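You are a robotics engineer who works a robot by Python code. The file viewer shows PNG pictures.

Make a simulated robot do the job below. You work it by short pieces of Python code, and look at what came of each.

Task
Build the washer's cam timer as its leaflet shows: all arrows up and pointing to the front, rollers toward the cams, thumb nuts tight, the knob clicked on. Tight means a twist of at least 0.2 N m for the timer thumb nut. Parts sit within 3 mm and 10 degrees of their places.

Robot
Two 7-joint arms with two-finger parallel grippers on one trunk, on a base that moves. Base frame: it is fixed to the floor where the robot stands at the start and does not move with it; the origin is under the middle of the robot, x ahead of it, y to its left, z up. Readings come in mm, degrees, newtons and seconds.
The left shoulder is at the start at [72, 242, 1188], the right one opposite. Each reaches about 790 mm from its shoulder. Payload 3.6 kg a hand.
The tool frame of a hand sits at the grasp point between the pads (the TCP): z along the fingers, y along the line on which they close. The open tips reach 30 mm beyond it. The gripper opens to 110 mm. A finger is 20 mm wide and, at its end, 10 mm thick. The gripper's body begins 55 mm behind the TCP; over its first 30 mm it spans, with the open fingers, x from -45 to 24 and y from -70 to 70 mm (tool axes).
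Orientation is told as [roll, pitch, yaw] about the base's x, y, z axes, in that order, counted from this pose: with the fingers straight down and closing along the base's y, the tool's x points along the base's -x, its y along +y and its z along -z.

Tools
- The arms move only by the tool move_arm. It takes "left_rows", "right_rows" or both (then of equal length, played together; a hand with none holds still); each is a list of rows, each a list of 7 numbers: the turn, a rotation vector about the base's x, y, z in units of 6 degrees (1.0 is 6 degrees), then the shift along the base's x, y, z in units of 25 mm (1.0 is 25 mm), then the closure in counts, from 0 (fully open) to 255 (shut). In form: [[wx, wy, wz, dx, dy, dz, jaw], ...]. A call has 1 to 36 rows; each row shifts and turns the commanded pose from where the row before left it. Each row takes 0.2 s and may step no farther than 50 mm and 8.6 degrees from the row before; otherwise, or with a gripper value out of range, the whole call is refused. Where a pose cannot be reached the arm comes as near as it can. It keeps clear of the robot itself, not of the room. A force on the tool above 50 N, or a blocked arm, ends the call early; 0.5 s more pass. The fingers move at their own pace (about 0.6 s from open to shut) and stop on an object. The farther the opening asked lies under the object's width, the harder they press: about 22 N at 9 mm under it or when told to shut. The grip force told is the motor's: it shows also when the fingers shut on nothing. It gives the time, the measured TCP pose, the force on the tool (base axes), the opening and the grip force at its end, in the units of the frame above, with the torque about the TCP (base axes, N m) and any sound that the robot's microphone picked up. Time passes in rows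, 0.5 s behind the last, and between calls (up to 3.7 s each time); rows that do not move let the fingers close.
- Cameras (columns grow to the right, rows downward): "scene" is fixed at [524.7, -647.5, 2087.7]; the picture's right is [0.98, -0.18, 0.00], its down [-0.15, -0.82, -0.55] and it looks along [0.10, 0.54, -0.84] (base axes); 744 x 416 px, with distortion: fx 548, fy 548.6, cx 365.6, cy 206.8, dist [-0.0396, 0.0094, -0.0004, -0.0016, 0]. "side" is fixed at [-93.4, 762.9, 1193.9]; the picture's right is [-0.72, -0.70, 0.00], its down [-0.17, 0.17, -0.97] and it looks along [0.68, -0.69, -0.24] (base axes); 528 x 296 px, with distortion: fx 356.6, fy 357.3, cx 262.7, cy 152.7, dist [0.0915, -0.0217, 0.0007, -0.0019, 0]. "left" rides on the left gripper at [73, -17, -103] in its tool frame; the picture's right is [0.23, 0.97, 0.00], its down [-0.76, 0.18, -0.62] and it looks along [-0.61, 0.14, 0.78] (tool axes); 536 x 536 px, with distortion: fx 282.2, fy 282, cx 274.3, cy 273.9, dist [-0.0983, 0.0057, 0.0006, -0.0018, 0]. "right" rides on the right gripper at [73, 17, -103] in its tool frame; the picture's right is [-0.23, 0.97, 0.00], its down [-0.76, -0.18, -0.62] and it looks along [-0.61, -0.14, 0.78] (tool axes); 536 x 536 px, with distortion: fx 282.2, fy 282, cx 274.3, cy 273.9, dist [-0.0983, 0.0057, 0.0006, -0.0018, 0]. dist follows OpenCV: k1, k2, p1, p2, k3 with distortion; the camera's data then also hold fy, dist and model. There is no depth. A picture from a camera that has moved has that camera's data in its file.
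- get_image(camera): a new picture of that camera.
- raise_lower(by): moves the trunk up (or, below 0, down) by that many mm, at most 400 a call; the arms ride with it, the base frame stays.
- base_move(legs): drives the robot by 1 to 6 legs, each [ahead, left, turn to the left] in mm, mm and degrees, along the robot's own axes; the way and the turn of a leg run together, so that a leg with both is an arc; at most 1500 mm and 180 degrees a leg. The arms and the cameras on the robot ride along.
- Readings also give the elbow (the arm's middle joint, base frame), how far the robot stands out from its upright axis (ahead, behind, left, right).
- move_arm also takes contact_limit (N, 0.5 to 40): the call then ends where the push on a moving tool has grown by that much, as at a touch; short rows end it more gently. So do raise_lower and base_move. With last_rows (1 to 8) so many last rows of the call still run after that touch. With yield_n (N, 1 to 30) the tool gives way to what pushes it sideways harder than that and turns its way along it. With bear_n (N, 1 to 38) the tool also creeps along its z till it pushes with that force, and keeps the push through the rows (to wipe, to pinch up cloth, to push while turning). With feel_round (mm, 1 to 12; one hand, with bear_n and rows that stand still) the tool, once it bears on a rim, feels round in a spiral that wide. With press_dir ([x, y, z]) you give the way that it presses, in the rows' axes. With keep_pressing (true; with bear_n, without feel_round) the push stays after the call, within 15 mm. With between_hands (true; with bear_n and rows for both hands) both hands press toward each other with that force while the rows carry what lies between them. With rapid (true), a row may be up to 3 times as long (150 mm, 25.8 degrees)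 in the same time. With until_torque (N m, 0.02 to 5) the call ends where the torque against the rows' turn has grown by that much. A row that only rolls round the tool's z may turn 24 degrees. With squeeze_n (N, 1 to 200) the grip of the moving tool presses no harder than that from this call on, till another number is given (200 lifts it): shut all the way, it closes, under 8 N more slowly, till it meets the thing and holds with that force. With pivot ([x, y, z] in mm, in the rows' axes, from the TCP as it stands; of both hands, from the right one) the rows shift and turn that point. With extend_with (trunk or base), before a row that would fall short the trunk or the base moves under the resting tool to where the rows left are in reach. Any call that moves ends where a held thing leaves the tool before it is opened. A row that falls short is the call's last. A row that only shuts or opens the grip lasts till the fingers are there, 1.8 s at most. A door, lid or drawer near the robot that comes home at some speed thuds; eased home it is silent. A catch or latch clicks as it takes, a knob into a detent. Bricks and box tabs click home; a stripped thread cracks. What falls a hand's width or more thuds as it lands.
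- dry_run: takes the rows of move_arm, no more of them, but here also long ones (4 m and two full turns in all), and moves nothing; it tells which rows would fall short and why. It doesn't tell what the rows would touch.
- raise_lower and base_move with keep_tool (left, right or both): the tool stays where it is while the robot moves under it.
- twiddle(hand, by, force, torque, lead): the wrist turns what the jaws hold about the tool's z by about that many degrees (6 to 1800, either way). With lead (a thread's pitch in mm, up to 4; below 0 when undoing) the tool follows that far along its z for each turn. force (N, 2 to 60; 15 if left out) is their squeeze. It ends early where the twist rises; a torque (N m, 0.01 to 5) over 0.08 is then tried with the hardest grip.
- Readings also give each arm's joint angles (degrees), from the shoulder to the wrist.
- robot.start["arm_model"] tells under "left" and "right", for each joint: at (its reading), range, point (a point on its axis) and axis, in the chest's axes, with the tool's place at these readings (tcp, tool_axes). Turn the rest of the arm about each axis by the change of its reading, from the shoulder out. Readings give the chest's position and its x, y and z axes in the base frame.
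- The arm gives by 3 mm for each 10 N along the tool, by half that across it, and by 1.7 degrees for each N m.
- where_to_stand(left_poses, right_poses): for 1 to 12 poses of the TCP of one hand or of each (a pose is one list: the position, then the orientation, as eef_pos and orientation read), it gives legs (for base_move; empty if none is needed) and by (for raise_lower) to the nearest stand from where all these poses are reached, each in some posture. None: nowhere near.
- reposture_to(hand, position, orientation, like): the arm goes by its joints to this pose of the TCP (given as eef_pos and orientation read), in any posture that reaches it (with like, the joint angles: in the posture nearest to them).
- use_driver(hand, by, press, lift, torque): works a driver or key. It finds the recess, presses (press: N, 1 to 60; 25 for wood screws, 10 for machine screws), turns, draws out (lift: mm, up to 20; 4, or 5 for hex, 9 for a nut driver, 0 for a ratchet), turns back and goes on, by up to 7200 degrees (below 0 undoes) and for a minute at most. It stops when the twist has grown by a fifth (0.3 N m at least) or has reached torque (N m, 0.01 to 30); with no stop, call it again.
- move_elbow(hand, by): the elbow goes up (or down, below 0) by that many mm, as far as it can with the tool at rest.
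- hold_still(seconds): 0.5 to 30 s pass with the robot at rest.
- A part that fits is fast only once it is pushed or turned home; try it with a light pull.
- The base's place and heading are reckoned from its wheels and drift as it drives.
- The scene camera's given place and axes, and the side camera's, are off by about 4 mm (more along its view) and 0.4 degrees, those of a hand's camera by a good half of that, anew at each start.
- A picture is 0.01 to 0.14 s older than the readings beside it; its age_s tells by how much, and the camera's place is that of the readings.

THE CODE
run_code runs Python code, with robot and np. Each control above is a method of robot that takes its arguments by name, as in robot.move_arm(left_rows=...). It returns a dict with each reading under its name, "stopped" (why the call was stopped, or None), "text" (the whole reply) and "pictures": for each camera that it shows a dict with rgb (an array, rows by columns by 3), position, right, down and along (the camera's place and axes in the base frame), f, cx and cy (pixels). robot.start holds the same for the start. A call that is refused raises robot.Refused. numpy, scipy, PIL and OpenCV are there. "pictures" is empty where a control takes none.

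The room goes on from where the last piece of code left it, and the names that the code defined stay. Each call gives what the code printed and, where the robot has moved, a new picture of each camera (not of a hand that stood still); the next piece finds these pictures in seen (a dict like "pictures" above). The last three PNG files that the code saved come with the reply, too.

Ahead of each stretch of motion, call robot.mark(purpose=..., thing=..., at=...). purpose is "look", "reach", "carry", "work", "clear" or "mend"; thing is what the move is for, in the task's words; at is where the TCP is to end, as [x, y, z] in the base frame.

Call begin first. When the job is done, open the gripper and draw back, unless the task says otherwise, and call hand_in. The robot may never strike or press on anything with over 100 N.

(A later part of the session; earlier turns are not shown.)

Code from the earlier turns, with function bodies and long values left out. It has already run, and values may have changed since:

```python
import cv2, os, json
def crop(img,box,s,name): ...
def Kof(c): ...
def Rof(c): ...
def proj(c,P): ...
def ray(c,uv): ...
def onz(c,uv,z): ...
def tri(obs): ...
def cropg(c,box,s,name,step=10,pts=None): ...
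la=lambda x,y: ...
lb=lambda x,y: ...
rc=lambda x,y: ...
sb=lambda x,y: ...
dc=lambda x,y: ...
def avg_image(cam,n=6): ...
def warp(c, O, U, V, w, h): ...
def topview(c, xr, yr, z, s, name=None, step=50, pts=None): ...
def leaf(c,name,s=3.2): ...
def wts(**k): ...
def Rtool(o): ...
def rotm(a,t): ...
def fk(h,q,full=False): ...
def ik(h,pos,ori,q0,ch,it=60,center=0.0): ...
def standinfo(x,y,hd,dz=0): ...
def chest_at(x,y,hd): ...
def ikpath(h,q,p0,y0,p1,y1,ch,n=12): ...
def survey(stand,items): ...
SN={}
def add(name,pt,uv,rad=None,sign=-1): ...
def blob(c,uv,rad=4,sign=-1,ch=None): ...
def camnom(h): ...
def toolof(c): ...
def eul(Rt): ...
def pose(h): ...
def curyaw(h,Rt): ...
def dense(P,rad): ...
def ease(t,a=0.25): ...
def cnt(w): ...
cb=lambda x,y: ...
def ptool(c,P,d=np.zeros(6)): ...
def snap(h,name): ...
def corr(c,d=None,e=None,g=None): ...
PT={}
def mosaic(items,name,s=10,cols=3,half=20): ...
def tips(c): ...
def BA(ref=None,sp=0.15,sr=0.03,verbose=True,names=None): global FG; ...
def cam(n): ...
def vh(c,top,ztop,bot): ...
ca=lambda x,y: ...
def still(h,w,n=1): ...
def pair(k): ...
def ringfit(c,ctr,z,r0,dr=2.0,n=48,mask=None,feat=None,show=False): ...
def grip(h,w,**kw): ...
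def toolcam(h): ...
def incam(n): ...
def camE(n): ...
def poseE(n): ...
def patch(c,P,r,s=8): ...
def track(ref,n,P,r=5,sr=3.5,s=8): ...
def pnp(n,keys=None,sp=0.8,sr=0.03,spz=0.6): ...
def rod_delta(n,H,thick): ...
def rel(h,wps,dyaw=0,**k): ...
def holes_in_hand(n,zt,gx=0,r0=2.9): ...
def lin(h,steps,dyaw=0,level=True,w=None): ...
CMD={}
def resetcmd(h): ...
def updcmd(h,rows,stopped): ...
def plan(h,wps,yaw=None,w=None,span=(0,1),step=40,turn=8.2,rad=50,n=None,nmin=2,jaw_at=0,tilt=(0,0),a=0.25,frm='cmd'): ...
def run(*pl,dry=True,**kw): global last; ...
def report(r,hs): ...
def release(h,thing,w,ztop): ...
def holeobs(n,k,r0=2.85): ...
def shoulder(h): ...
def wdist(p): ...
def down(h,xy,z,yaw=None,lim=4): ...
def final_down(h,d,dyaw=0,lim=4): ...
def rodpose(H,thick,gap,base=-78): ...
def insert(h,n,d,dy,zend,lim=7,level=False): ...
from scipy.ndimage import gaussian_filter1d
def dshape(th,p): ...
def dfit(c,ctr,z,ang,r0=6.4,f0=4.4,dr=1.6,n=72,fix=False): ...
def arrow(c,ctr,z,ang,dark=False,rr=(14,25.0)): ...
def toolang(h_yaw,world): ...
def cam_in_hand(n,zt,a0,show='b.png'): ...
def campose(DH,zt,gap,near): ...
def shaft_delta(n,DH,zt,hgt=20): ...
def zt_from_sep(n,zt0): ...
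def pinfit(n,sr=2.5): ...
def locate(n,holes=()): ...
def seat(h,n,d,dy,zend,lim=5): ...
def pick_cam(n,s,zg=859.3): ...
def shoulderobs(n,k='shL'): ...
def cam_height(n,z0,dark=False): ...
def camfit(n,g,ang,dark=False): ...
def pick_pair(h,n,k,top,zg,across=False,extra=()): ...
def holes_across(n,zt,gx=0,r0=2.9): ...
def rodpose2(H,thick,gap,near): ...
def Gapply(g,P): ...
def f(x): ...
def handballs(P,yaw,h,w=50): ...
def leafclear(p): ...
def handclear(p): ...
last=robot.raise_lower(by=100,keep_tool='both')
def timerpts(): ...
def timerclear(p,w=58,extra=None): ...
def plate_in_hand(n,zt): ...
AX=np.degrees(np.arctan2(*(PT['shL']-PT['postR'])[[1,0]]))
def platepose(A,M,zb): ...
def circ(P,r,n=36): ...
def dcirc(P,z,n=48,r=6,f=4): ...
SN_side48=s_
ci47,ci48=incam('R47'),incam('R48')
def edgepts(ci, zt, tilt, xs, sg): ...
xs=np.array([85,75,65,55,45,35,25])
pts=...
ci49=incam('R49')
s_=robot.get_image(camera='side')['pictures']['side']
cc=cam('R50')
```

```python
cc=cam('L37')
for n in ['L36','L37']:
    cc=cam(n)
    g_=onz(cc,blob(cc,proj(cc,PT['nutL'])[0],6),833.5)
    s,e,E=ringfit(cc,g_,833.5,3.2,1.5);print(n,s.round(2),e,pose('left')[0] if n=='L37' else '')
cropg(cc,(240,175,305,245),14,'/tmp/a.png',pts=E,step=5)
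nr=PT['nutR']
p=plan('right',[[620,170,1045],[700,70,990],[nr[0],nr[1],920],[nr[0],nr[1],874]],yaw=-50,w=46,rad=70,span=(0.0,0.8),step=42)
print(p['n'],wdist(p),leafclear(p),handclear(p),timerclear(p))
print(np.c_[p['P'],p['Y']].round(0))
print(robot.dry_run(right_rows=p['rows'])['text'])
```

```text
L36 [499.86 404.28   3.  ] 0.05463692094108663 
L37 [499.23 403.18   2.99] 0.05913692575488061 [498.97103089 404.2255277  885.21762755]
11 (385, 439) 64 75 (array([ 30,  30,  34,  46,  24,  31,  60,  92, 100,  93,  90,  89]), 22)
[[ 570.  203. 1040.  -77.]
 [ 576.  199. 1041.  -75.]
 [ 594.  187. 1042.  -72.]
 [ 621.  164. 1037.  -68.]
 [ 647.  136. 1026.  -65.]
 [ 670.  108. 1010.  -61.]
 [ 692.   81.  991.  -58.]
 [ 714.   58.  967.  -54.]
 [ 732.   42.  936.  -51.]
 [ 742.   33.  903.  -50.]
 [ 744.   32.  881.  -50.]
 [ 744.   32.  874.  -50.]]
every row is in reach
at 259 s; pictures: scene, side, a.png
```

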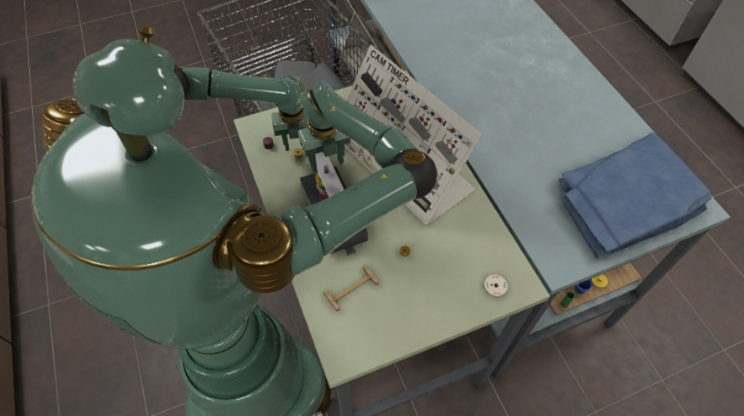

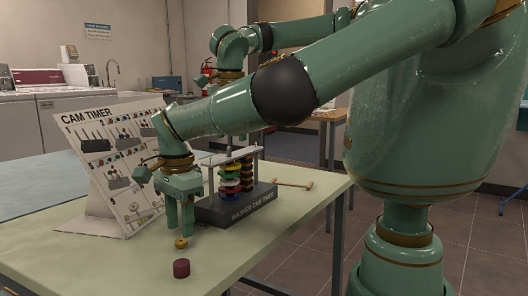

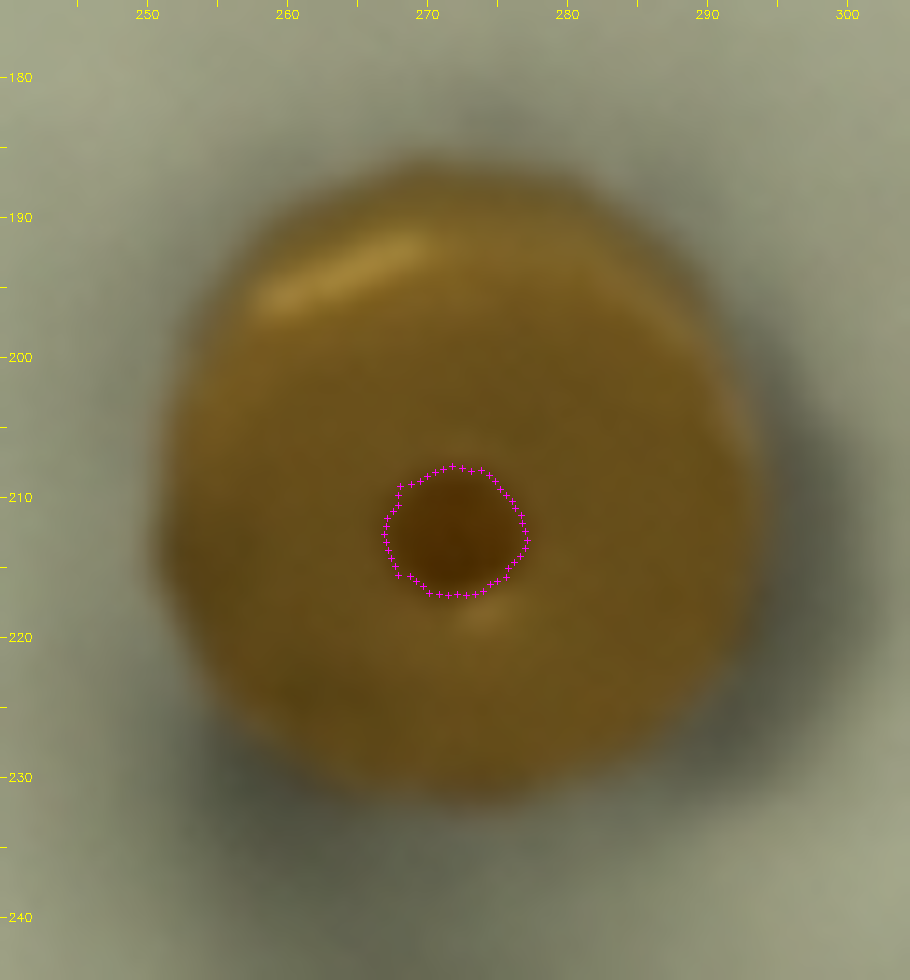

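```python
p=plan('right',[[630,175,1046],[705,70,990],[nr[0],nr[1],920],[nr[0],nr[1],874]],yaw=-10,w=46,rad=70,span=(0.0,0.9),step=42)
print(p['n'],wdist(p),leafclear(p),handclear(p),timerclear(p))
assert leafclear(p)>50 and timerclear(p)[1]>15
robot.mark(purpose='reach',thing='thumb nut',at=[float(nr[0]),float(nr[1]),853])
run(p)
snap('right','R51')
snap('left','L38');cc=cam('L38')
g_=onz(cc,blob(cc,proj(cc,PT['nutL'])[0],6),833.5);s,e,E=ringfit(cc,g_,833.5,3.0,1.5);pt,Rt=poseE('L38');print(s,pt)
robot.mark(purpose='reach',thing='thumb nut',at=[float(s[0]),float(s[1]),853])
final_down('left',[s[0]-pt[0],s[1]-pt[1],853-pt[2]],0)
z=pose('left')[0][2]
assert last['stopped'] is None and 850.8<z<855.5
grip('left',14)
snap('left','L39')
def nut_in_hand(n,zt):
    ci=incam(n);g_=onz(ci,blob(ci,proj(ci,[0,0,zt])[0],8),zt);s,e,E=ringfit(ci,g_,zt,3.0,1.5);print('nut in hand',s.round(2),round(e,2));return np.array([s[0],s[1],zt]),E
ZN=(z+pose('left')[0][2]+853)/3-833.5
N,E=nut_in_hand('L39',ZN);print(ZN)
cropg(cam('L39'),(210,180,340,300),8,'/tmp/a.png',pts=E)
```

```text
11 (388, 439) 73 75 (array([30, 30, 34, 47, 31, 44, 75, 93, 75, 64, 59, 59]), 30)
t 261.3 stopped: None
  ["right joints allow a turn about the tool's z of: [290.0, -90.0]"]
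  right [744.73  30.59 873.54] [-0.12  0.16 -9.62] F [0.4, -0.4, 0.7] M [-0.02, -0.02, -0.02] w 45.8 g 0.1 q [  79.   54. -113.   98. -124.   67.  -92.] elb [ 743. -205. 1229.] 
  err vs cmd [ 1.15 -1.46 -0.46] [-0.09  0.17  0.38]
[499.1417896  403.1542178    2.99634311] [498.88587056 404.15589963 885.39859491]
t 263.4 stopped: None
  ["left joints allow a turn about the tool's z of: [110.0, -230.0]"]
  left [497.44 404.74 852.9 ] [ -0.26   0.1  -89.67] F [0.2, 0.2, 0.3] M [-0.01, -0.02, 0.01] w 45.5 g 0.0 q [ 64.  17. -86.  62.  91. -87. -62.] elb [ 228.  385. 1142.] 
  err vs cmd [-0.61  1.96  0.75] [ 0.05 -0.06 -0.13]
t 264.0 stopped: None
  ["left joints allow a turn about the tool's z of: [110.0, -230.0]"]
  left [497.69 405.11 853.12] [ -0.29   0.08 -89.67] F [0.3, 0.4, -0.7] M [-0.02, -0.03, -0.01] w 25.5 g 21.7 q [ 64.  16. -86.  62.  92. -87. -62.] elb [ 228.  385. 1142.] [0.15, -0.21, 0.24]
  err vs cmd [-0.06  1.35  0.59] [ 0.01  0.01 -0.06]
nut in hand [-0.6   0.06  3.08] 0.09
19.506467217428508
at 264 s; pictures: scene, right, left, side, a.png
```

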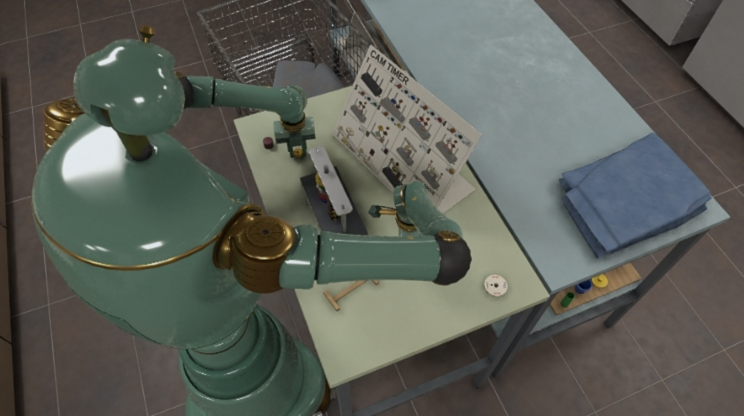

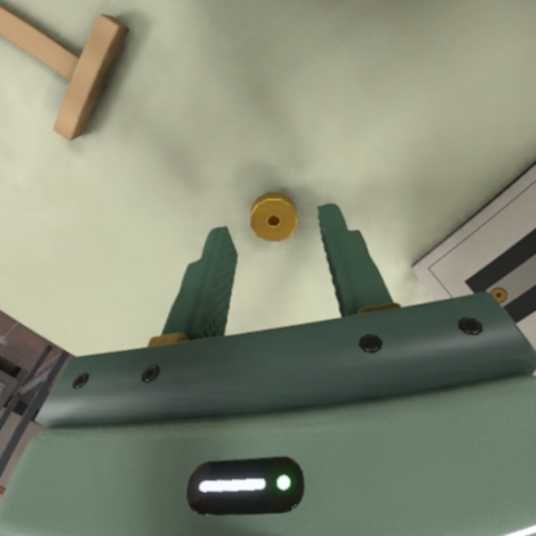

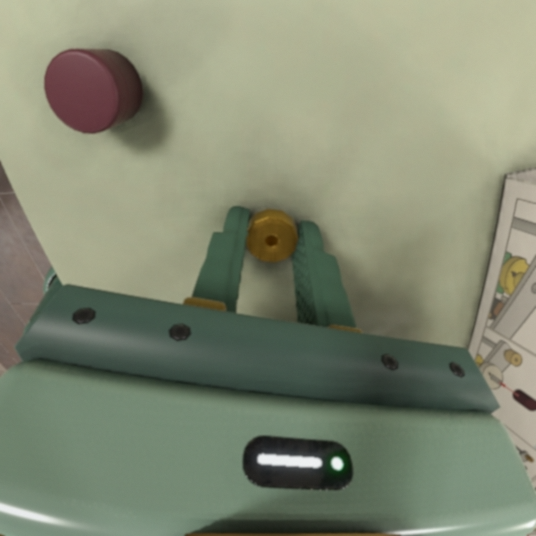

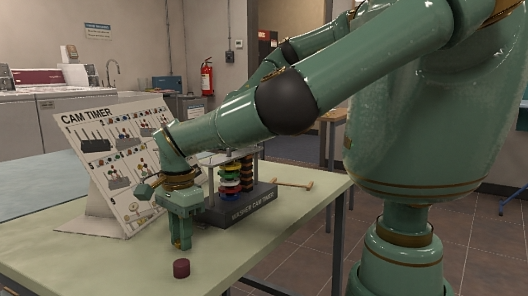

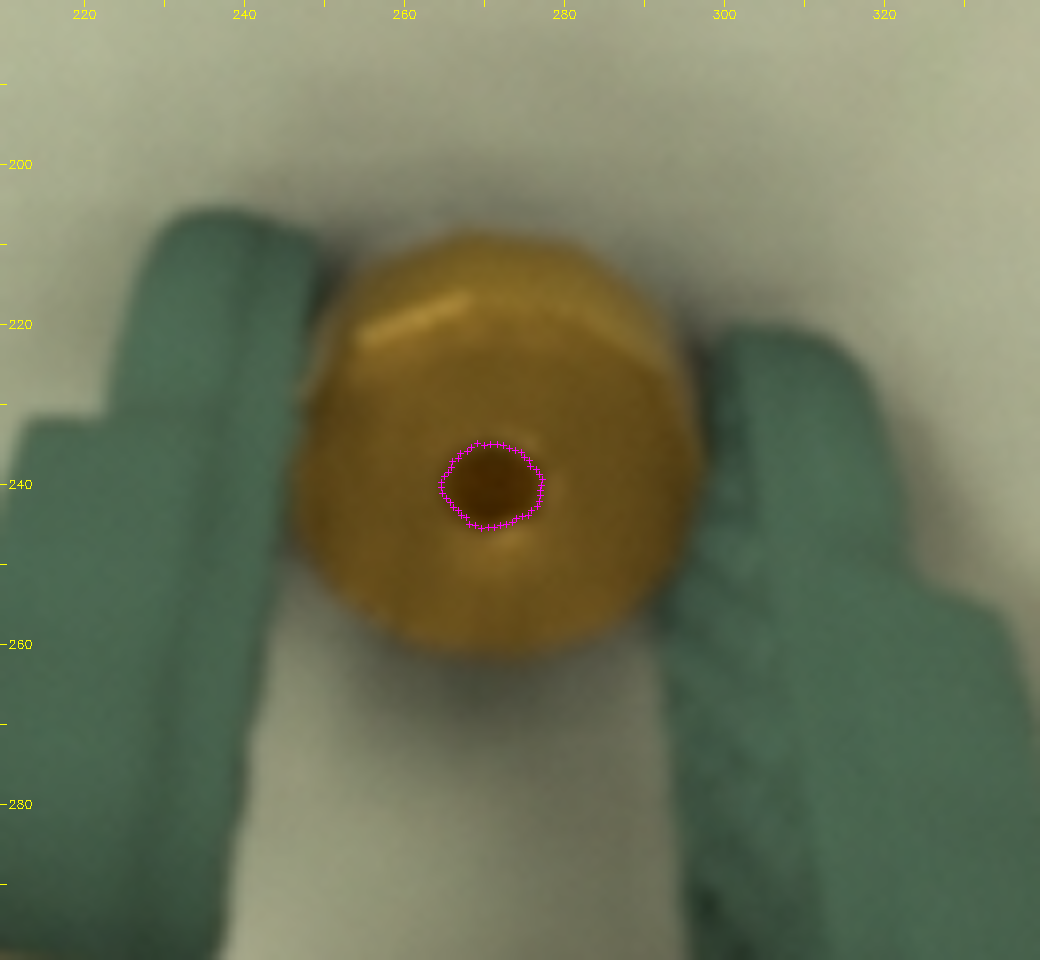

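```python
_tp0=timerpts
UA=np.array([np.cos(np.radians(AX)),np.sin(np.radians(AX)),0]);UB=np.array([np.sin(np.radians(AX)),-np.cos(np.radians(AX)),0])
def timerpts():
    o=_tp0().tolist();c0=np.array([*PT['shaft'][:2],964.5])
    for a in np.arange(-133,84,6.):
        for b in (-18,-9,0,9,18): o.append([*(c0+a*UA+b*UB),3.5])
    return np.array(o)
PT['studL']=np.array([*PT['shL'][:2],982.])
yawN=13
Rt=Rtool([0,0,yawN]);tp=PT['studL']+[0,0,5]-Rt@(N+[0,0,13.8]);print(tp)
p0=CMD['left'][0]
p=plan('left',[[p0[0],p0[1],930],[515,365,1035],[tp[0],tp[1]+2,1042],tp],yaw=yawN,rad=55,span=(0.1,0.95),step=40)
print(p['n'],wdist(p),leafclear(p),handclear(p),timerclear(p,26))
print(np.c_[p['P'],p['Y']].round(0))
print(robot.dry_run(left_rows=p['rows'])['text'])
```

```text
[ 551.56038802  284.3451855  1020.30646722]
18 (485, 545) 88 182 (array([54, 54, 55, 57, 61, 66, 71, 79, 77, 67, 58, 51, 45, 35, 27, 24, 21, 16, 14]), 14)
[[ 498.  404.  853.  -90.]
 [ 498.  404.  855.  -90.]
 [ 498.  404.  862.  -90.]
 [ 498.  404.  873.  -87.]
 [ 498.  403.  889.  -81.]
 [ 499.  402.  909.  -73.]
 [ 500.  399.  930.  -66.]
 [ 502.  395.  950.  -58.]
 [ 504.  389.  970.  -50.]
 [ 508.  382.  989.  -42.]
 [ 512.  373. 1007.  -34.]
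 [ 517.  360. 1023.  -26.]
 [ 525.  344. 1034.  -18.]
 [ 533.  326. 1038.  -10.]
 [ 542.  308. 1039.   -2.]
 [ 548.  293. 1036.    5.]
 [ 551.  286. 1029.   11.]
 [ 552.  285. 1023.   13.]
 [ 552.  284. 1020.   13.]]
every row is in reach
at 264 s; pictures: scene, side
```

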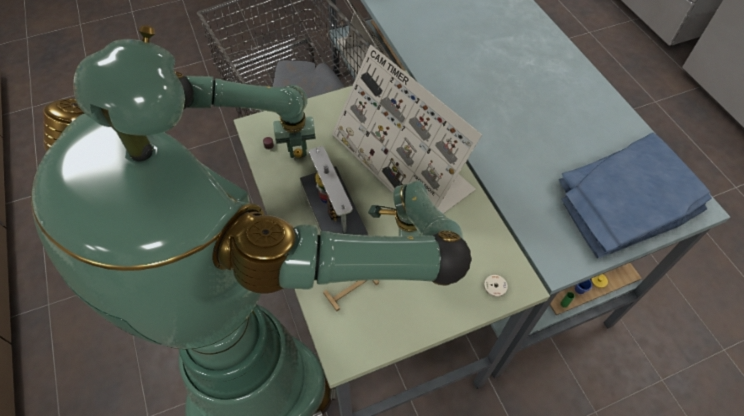

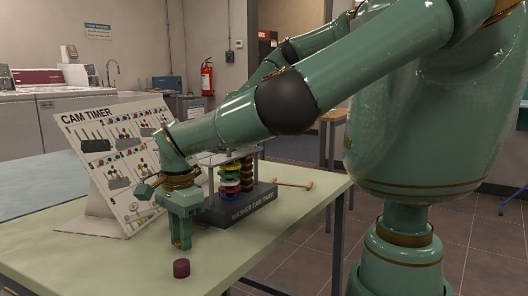

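```python
robot.mark(purpose='carry',thing='thumb nut',at=[float(tp[0]),float(tp[1]),1014])
run(p,dry=False)
snap('left','L40');N,E=nut_in_hand('L40',ZN)
cc=cam('L40')
ZP=967.0
def plate_outline(z=ZP):
    c0=np.array([*PT['shaft'][:2],z]);return np.array([c0+a*UA+b*UB for a in np.arange(-126,78,8.) for b in (-21,21)]+[c0+a*UA+b*UB for a in (-135,85) for b in (-12,-6,0,6,12)])
cropg(cc,(0,110,360,320),3,'/tmp/a.png',pts=proj(cc,np.r_[plate_outline(),[PT['shaft'],PT['studL'],PT['postR']]]))
cropg(cc,(110,160,200,230),12,'/tmp/b.png',pts=proj(cc,np.r_[circ(PT['shaft'],3,12),dcirc(PT['shaft'],989,24),circ([*PT['shaft'][:2],ZP],6.55,24)]))
```

```text
t 267.9 stopped: None
  ["left joints allow a turn about the tool's z of: [260.0, -130.0]"]
  left [ 552.09  284.02 1020.83] [-0.    0.13 13.  ] F [0.8, -0.9, 0.1] M [-0.01, -0.02, 0.01] w 25.5 g 22.1 q [ 88.   9. -97.  82. 115. -98.  70.] elb [ 286.  390. 1259.] 
  err vs cmd [ 0.53 -0.33  0.53] [-0.03  0.13 -0.  ]
nut in hand [-0.76  0.1   2.95] 0.06
at 268 s; pictures: scene, left, side, a.png, b.png
```

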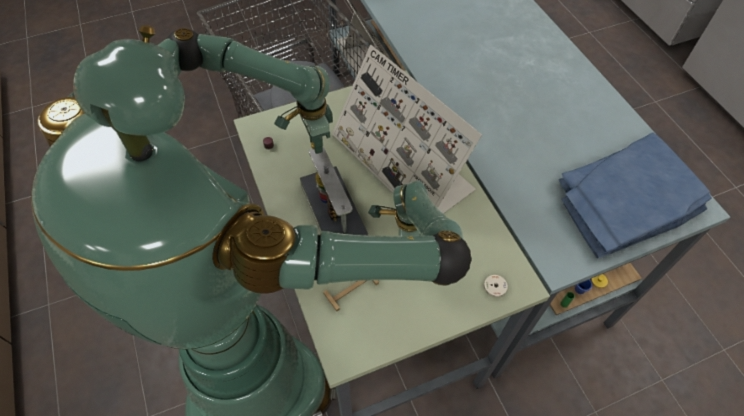

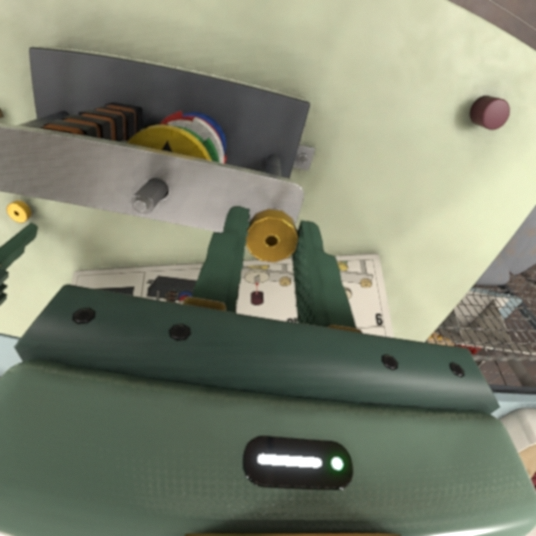

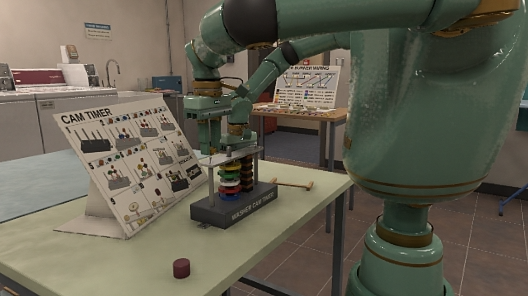

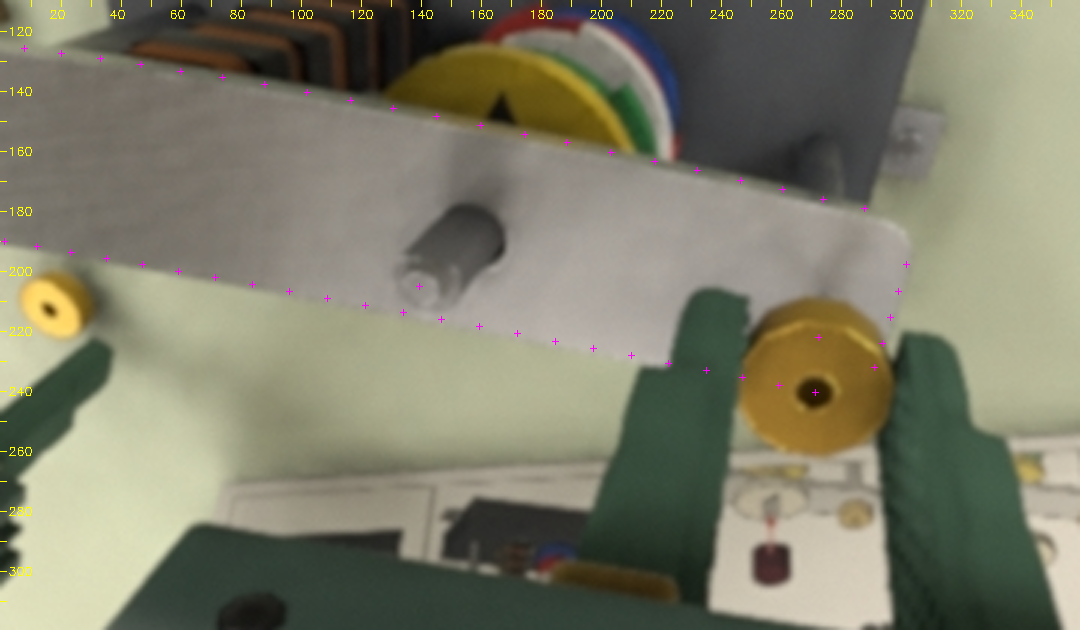

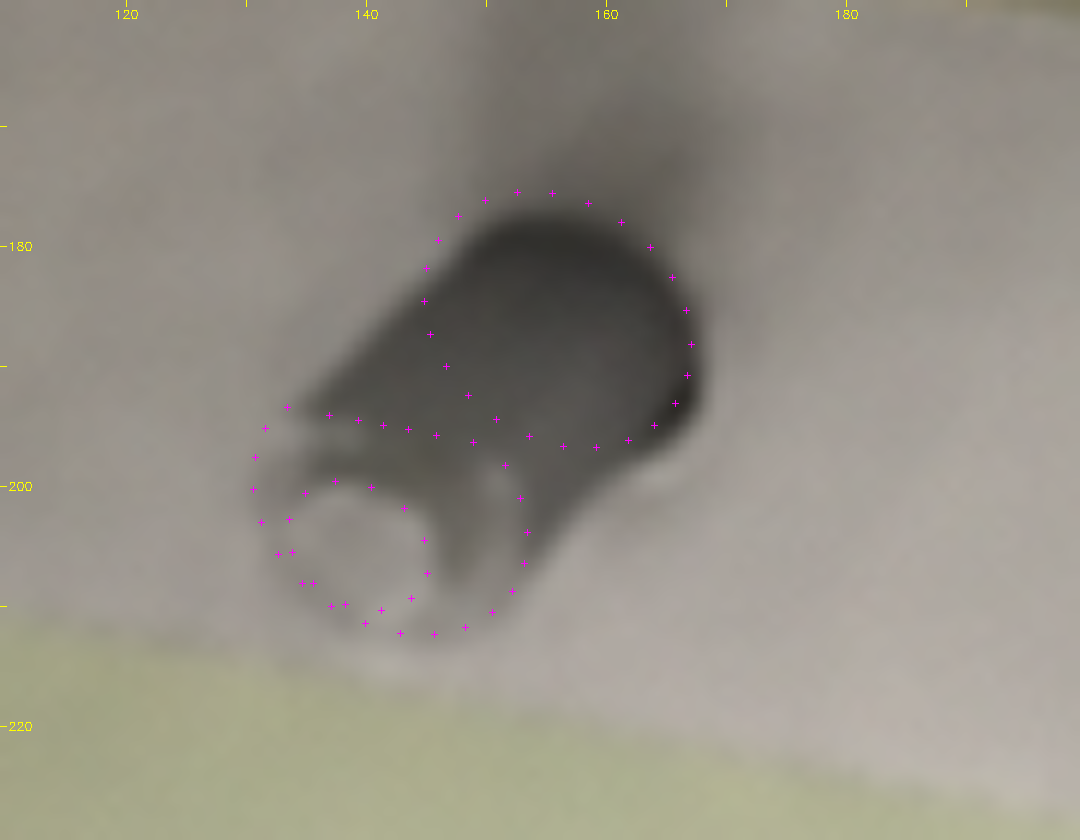

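```python
run(lin('left',[[-0.7,0.4,-1.5],[0,0,-2],[0,0,-1.5],[0,0,-1.5],[0,0,-1.5],[0,0,-1.5],[0,0,-1.5],[0,0,-1.5],[0,0,-1.5],[0,0,-1.5]],0,level=True),dry=False,contact_limit=4)
snap('left','L41');N1,E=nut_in_hand('L41',ZN)
print('nut bottom',pose('left')[0][2]-ZN-13.8, last['left_eef_pos'])
cc=cam('L41')
cropg(cc,(110,150,340,290),5,'/tmp/a.png',pts=proj(cc,np.r_[plate_outline(),circ(PT['shaft'],3,12),[PT['studL']]]))
```

```text
t 270.3 stopped: None
  ["left joints allow a turn about the tool's z of: [250.0, -130.0]"]
  left [ 551.22  285.65 1004.13] [ 0.    0.06 12.99] F [1.4, -0.9, -1.3] M [0.0, -0.01, -0.01] w 25.4 g 21.8 q [ 87.   9. -98.  81. 113. -96.  69.] elb [ 284.  384. 1250.] 
  err vs cmd [ 0.18  1.01 -0.85] [-0.03  0.14 -0.01]
nut in hand [-1.03  0.06  2.92] 0.06
nut bottom 970.8237265763926 [551.0, 284.7, 1005.1]
at 270 s; pictures: scene, left, side, a.png
```

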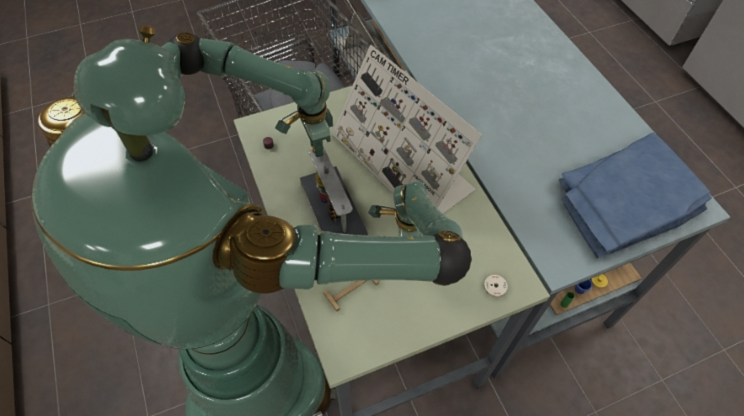

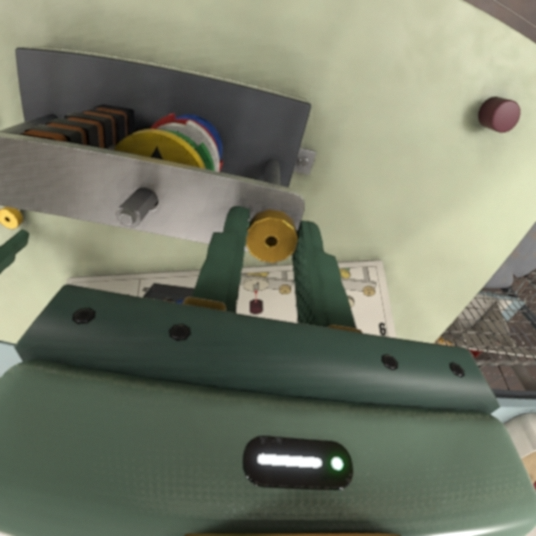

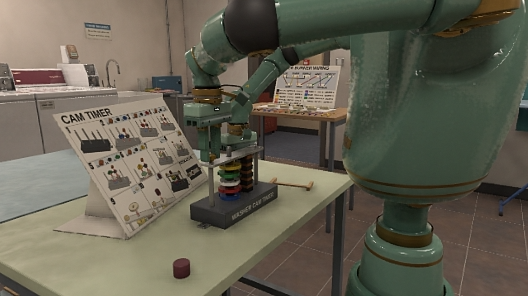

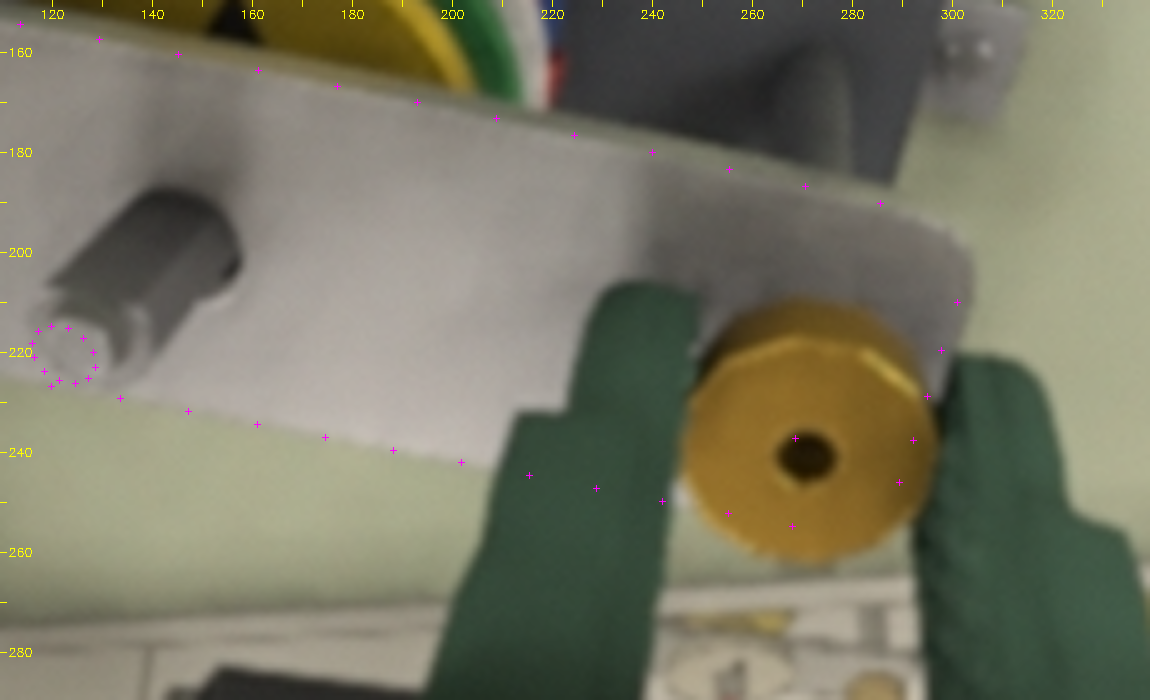

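```python
run(lin('left',[[0,0,-1]]*5,0,level=False),dry=False,contact_limit=3)
snap('left','L42');N1,E=nut_in_hand('L42',ZN)
print('nut bottom',pose('left')[0][2]-ZN-13.8, last['left_eef_pos'])
s_=robot.get_image(camera='side')['pictures']['side']
cropg(s_,(190,135,240,180),18,'/tmp/a.png',step=5)
```

```text
t 271.3 stopped: stopped in row 3 (left hand): the force on the tool changed by as much as was asked; the commanded pose now lies on the row's line, as far along as the tool got
  ["left joints allow a turn about the tool's z of: [250.0, -130.0]"]
  left [ 551.26  285.69 1004.07] [-0.    0.02 13.02] F [1.0, -1.2, -0.7] M [0.0, -0.03, -0.01] w 25.5 g 22.1 q [ 87.   9. -98.  81. 113. -96.  69.] elb [ 284.  384. 1250.] 
nut in hand [-1.05  0.06  2.93] 0.06
nut bottom 970.7655669360996 [551.0, 284.7, 1005.1]
at 271 s; pictures: scene, side, a.png
```

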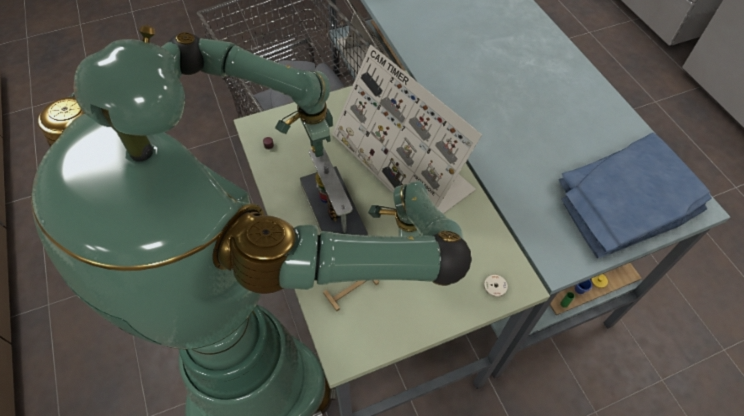

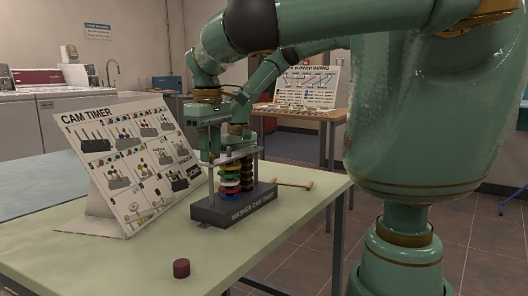

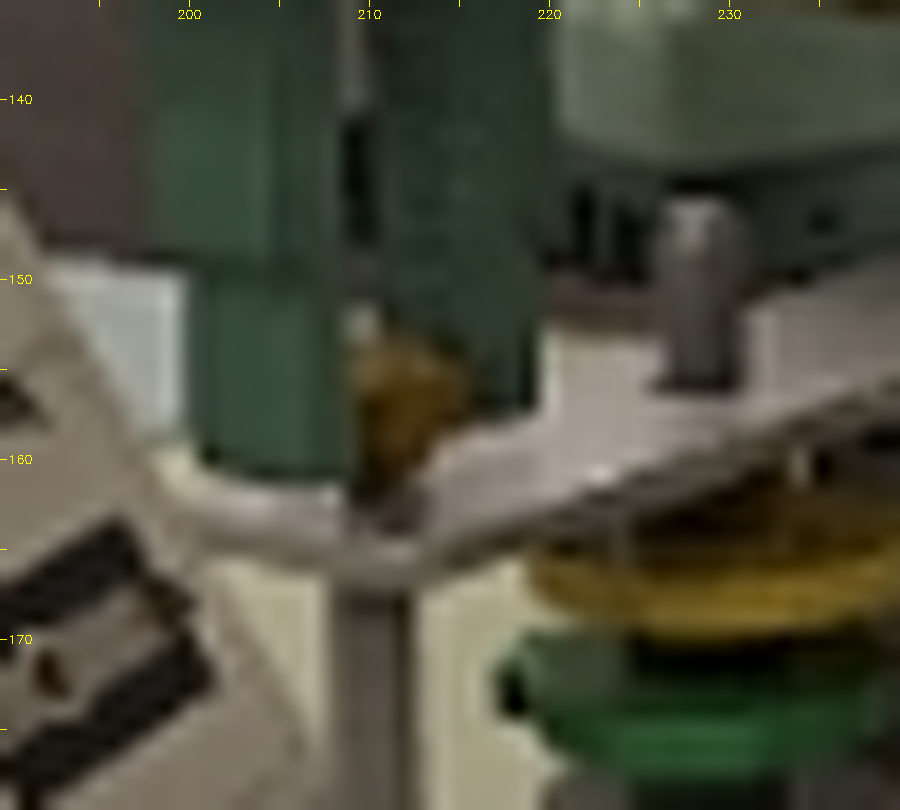

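```python
pq=pose('left')[0]
robot.mark(purpose='work',thing='thumb nut',at=[552.1,284.5,1001])
last=robot.twiddle(hand='left',by=1800,force=15,torque=0.3,lead=1.0)
print(last['text'])
report(last,['left']);resetcmd('left')
snap('left','L43')
s_=robot.get_image(camera='side')['pictures']['side']
cropg(s_,(190,135,240,180),18,'/tmp/a.png',step=5)
```

```text
time: 337.3
left_eef_pos: [552.2, 283.8, 1002.0]
left_orientation: [-0.2, 0.5, 142.2]
left_ft_force: [-0.2, -0.4, 0.0]
left_mean force: [0.17, -0.44, -0.34]
left_moment: [-0.01, 0.0, 0.02]
left_width: 40.7
left_grasp_force: 0.0
left_joint angles: [71.3, 8.2, -76.9, 81.3, 105.4, -116.8, -156.1]
left_elbow: [271.4, 371.1, 1177.5]
right_eef_pos: [743.7, 30.9, 874.8]
right_orientation: [-0.1, 0.2, -9.8]
right_ft_force: [0.5, -0.1, -0.2]
right_mean force: [0.1, 0.03, 0.21]
right_moment: [0.0, -0.01, 0.01]
right_width: 45.8
right_grasp_force: 0.0
right_joint angles: [79.2, 54.4, -113.2, 97.9, -123.6, 66.9, -92.2]
right_elbow: [743.0, -205.0, 1228.8]
trunk travel left (down, up): [-406.0, 357.0]
robot x, y, heading: [227.6, -51.4, 46.6]
stands out: [522.0, 303.0, 325.0, 554.0]
chest position: [247.9, -32.4, 1293.3]
chest axes: [[0.686, 0.7242, -0.0698], [-0.726, 0.6877, 0.0002], [0.0481, 0.0506, 0.9976]]
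stops so far: 1, the hardest at 68 N
fingers rolled: 1310.0
strokes: 8
t 337.3 stopped: None
  ['fingers rolled: 1310.0', 'strokes: 8']
  left [ 553.22  284.15 1001.25] [ -0.02   0.51 142.1 ] F [-0.2, -0.4, 0.0] M [-0.01, 0.0, 0.02] w 40.7 g 0.0 q [  71.    8.  -77.   81.  105. -117. -156.] elb [ 271.  371. 1178.] [0.17, -0.44, -0.34]
at 337 s; pictures: scene, left, side, a.png
```

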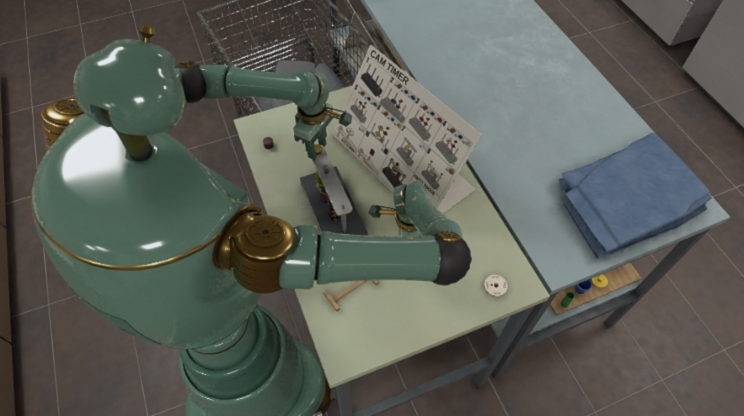

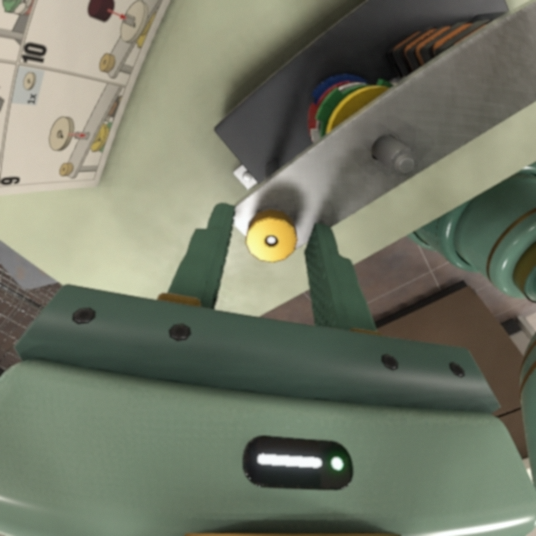

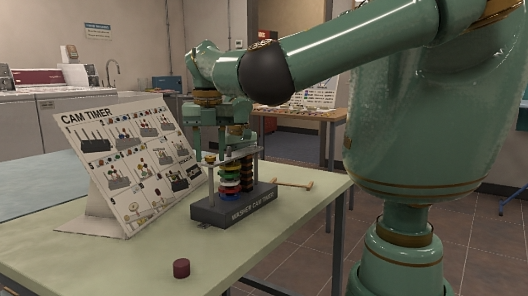

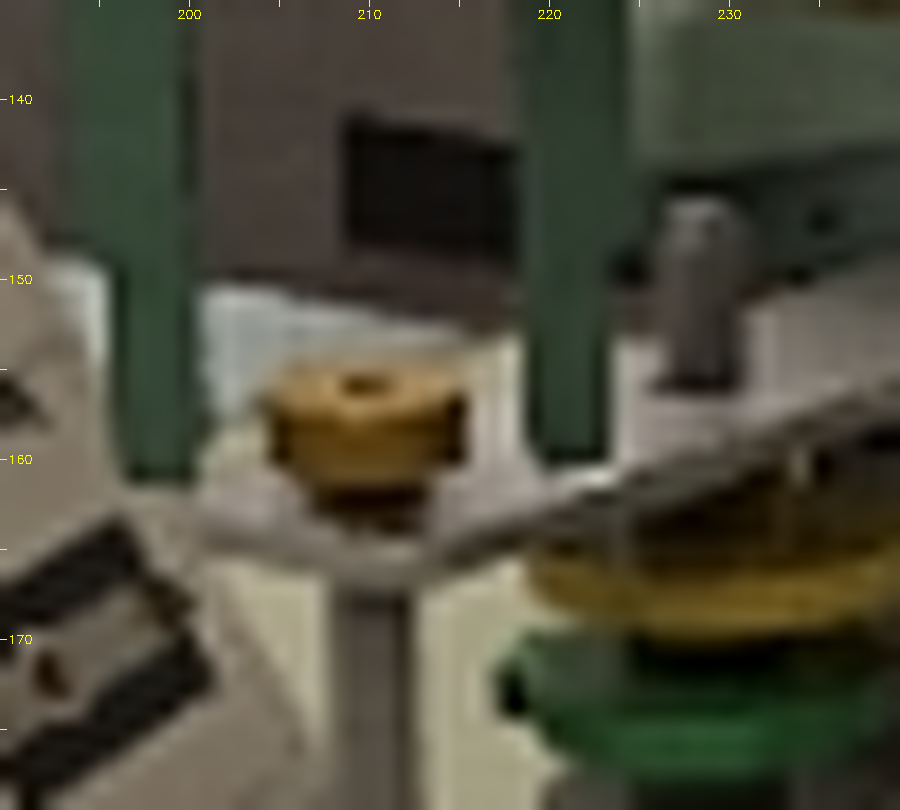

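```python
print({k:v for k,v in last.items() if k not in('text','pictures') and not k.startswith(('left','right','chest'))})
N1,E=nut_in_hand('L43',ZN)
cc=cam('L43')
cropg(cc,(220,130,430,280),5,'/tmp/a.png',pts=proj(cc,np.r_[plate_outline(),circ(PT['shaft'],3,12),[PT['studL']]]))
```

```text
{'stopped': None, 'time': 337.3, 'trunk travel left (down, up)': [-406.0, 357.0], 'robot x, y, heading': [227.6, -51.4, 46.6], 'stands out': [522.0, 303.0, 325.0, 554.0], 'stops so far': '1, the hardest at 68 N', 'fingers rolled': 1310.0, 'strokes': 8}
nut in hand [-1.13  0.62  2.84] 0.17
at 337 s; pictures: a.png
```

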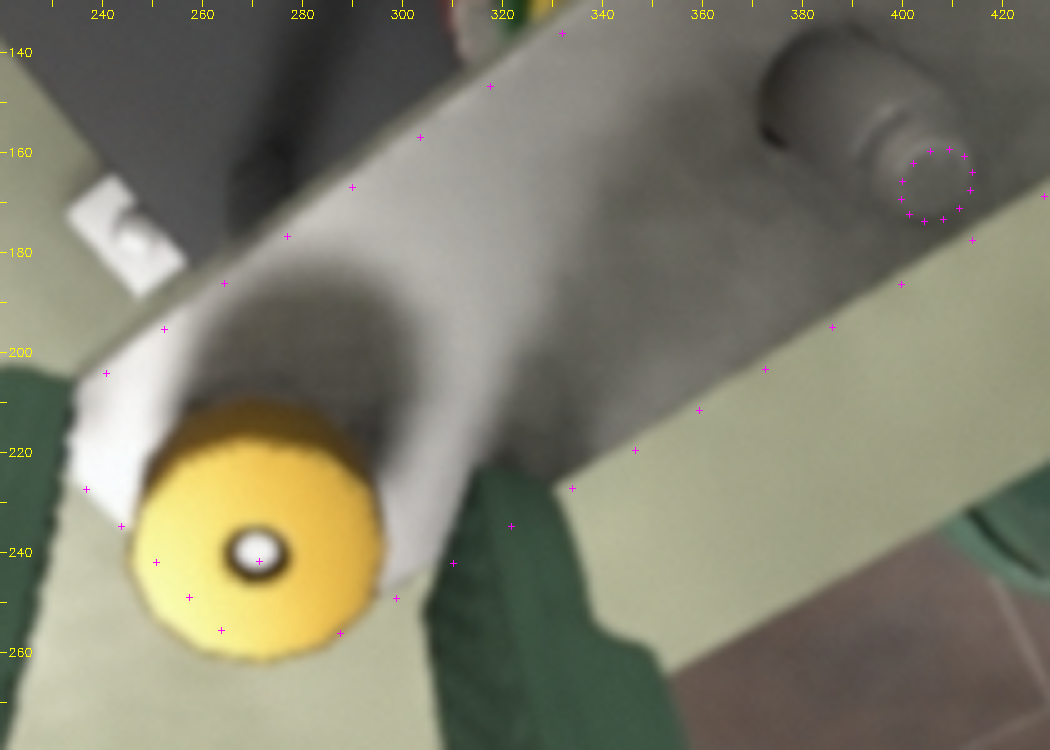

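```python
robot.mark(purpose='work',thing='thumb nut',at=[552.1,284.5,1000.5])
last=robot.twiddle(hand='left',by=900,force=15,torque=0.3,lead=1.0)
print({k:v for k,v in last.items() if k not in('text','pictures') and not k.startswith(('left','right','chest'))})
report(last,['left']);resetcmd('left')
snap('left','L44')
s_=robot.get_image(camera='side')['pictures']['side']
cropg(s_,(190,135,240,180),18,'/tmp/a.png',step=5)
```

```text
{'stopped': None, 'time': 390.5, 'trunk travel left (down, up)': [-406.0, 357.0], 'robot x, y, heading': [227.6, -51.4, 46.6], 'stands out': [522.0, 303.0, 326.0, 554.0], 'stops so far': '1, the hardest at 68 N', 'fingers rolled': 900.0, 'strokes': 6}
t 390.5 stopped: None
  ['fingers rolled: 900.0', 'strokes: 6']
  left [ 551.54  284.7  1003.59] [  0.08   0.5  142.79] F [0.9, 0.3, -0.3] M [-0.02, -0.03, -0.01] w 40.8 g 0.1 q [  72.    8.  -77.   82.  106. -117. -155.] elb [ 272.  372. 1178.] [0.21, -0.21, 0.01]
at 391 s; pictures: scene, side, a.png
```

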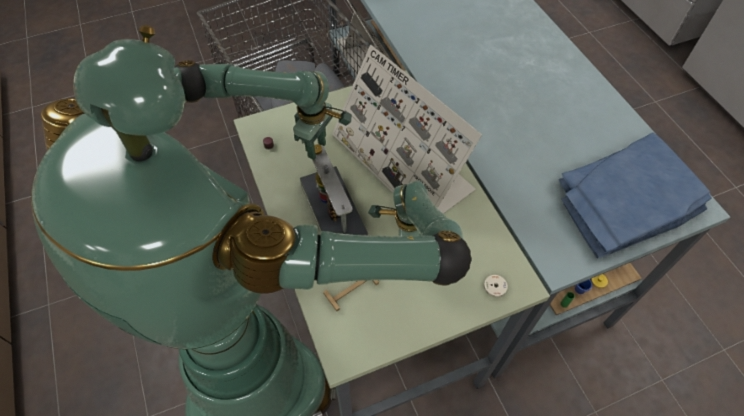

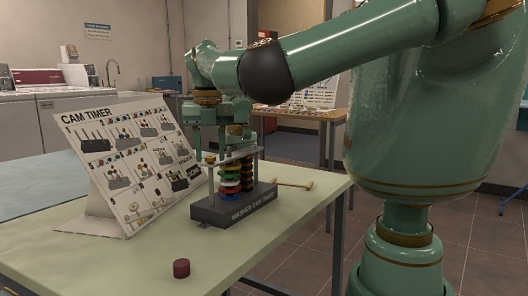

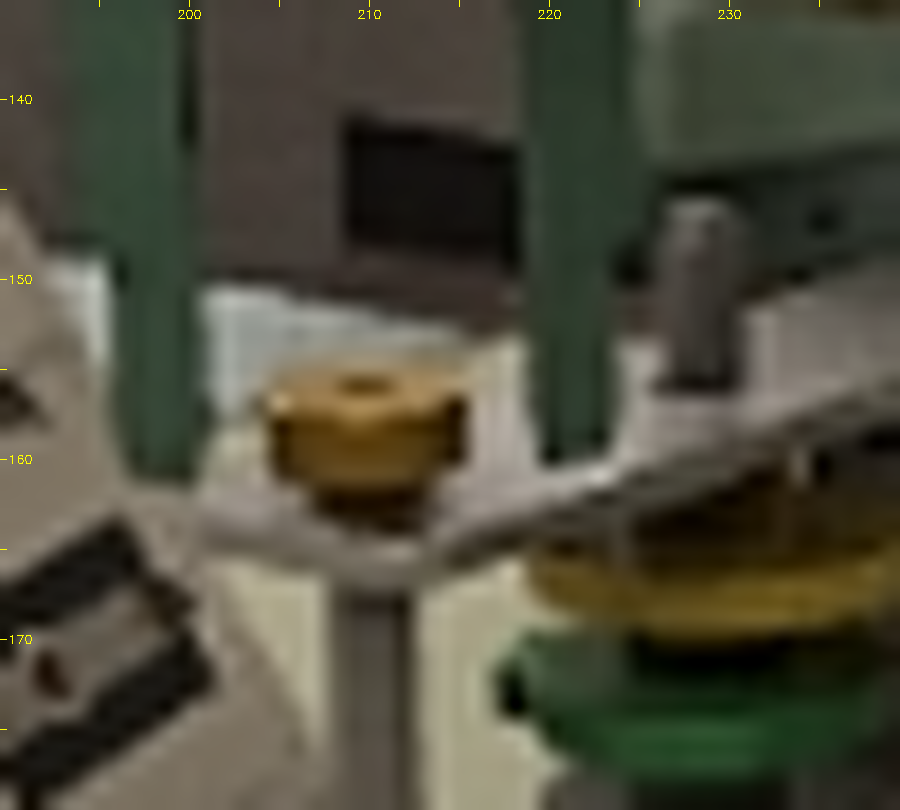

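```python
print(last['text'])
mosaic([(cam('L42'),[271,238],np.zeros((1,2))),(cam('L43'),[271,238],np.zeros((1,2))),(cam('L44'),[271,238],np.zeros((1,2)))],'/tmp/a.png',s=6,half=36,cols=3)
for n in ['L43','L44']:
    ci=incam(n)
    N1,E=nut_in_hand(n,ZN)
    s,e,E=ringfit(ci,N1,ZN,13,1.5,mask=lambda t:(t>100)&(t<260));print(n,s.round(2),poseE(n)[0].round(2),SN[n]['tcp'])
cropg(cam('L44'),(220,130,430,280),5,'/tmp/b.png')
```

```text
time: 390.5
left_eef_pos: [549.7, 284.8, 1003.3]
left_orientation: [0.1, 0.6, 142.8]
left_ft_force: [0.9, 0.3, -0.3]
left_mean force: [0.21, -0.21, 0.01]
left_moment: [-0.02, -0.03, -0.01]
left_width: 40.8
left_grasp_force: 0.1
left_joint angles: [71.5, 8.5, -77.0, 81.5, 105.8, -116.7, -155.3]
left_elbow: [271.9, 372.2, 1178.0]
right_eef_pos: [743.7, 30.9, 874.8]
right_orientation: [-0.1, 0.2, -9.8]
right_ft_force: [-0.2, -0.1, -0.1]
right_mean force: [0.01, 0.05, -0.24]
right_moment: [0.0, -0.03, 0.0]
right_width: 45.8
right_grasp_force: 0.0
right_joint angles: [79.2, 54.4, -113.2, 97.9, -123.6, 66.9, -92.2]
right_elbow: [743.0, -205.0, 1228.8]
trunk travel left (down, up): [-406.0, 357.0]
robot x, y, heading: [227.6, -51.4, 46.6]
stands out: [522.0, 303.0, 326.0, 554.0]
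chest position: [247.8, -32.4, 1293.3]
chest axes: [[0.686, 0.7242, -0.0698], [-0.726, 0.6877, 0.0002], [0.0481, 0.0506, 0.9976]]
stops so far: 1, the hardest at 68 N
fingers rolled: 900.0
strokes: 6
nut in hand [-1.13  0.62  2.84] 0.17
L43 [-0.09  0.51 13.36] [ 553.22  284.15 1001.25] [ 552.2  283.8 1002. ]
nut in hand [1.01 0.12 2.66] 0.18
L44 [ 1.37 -0.18 13.14] [ 551.54  284.7  1003.59] [ 549.7  284.8 1003.3]
at 391 s; pictures: a.png, b.png
```

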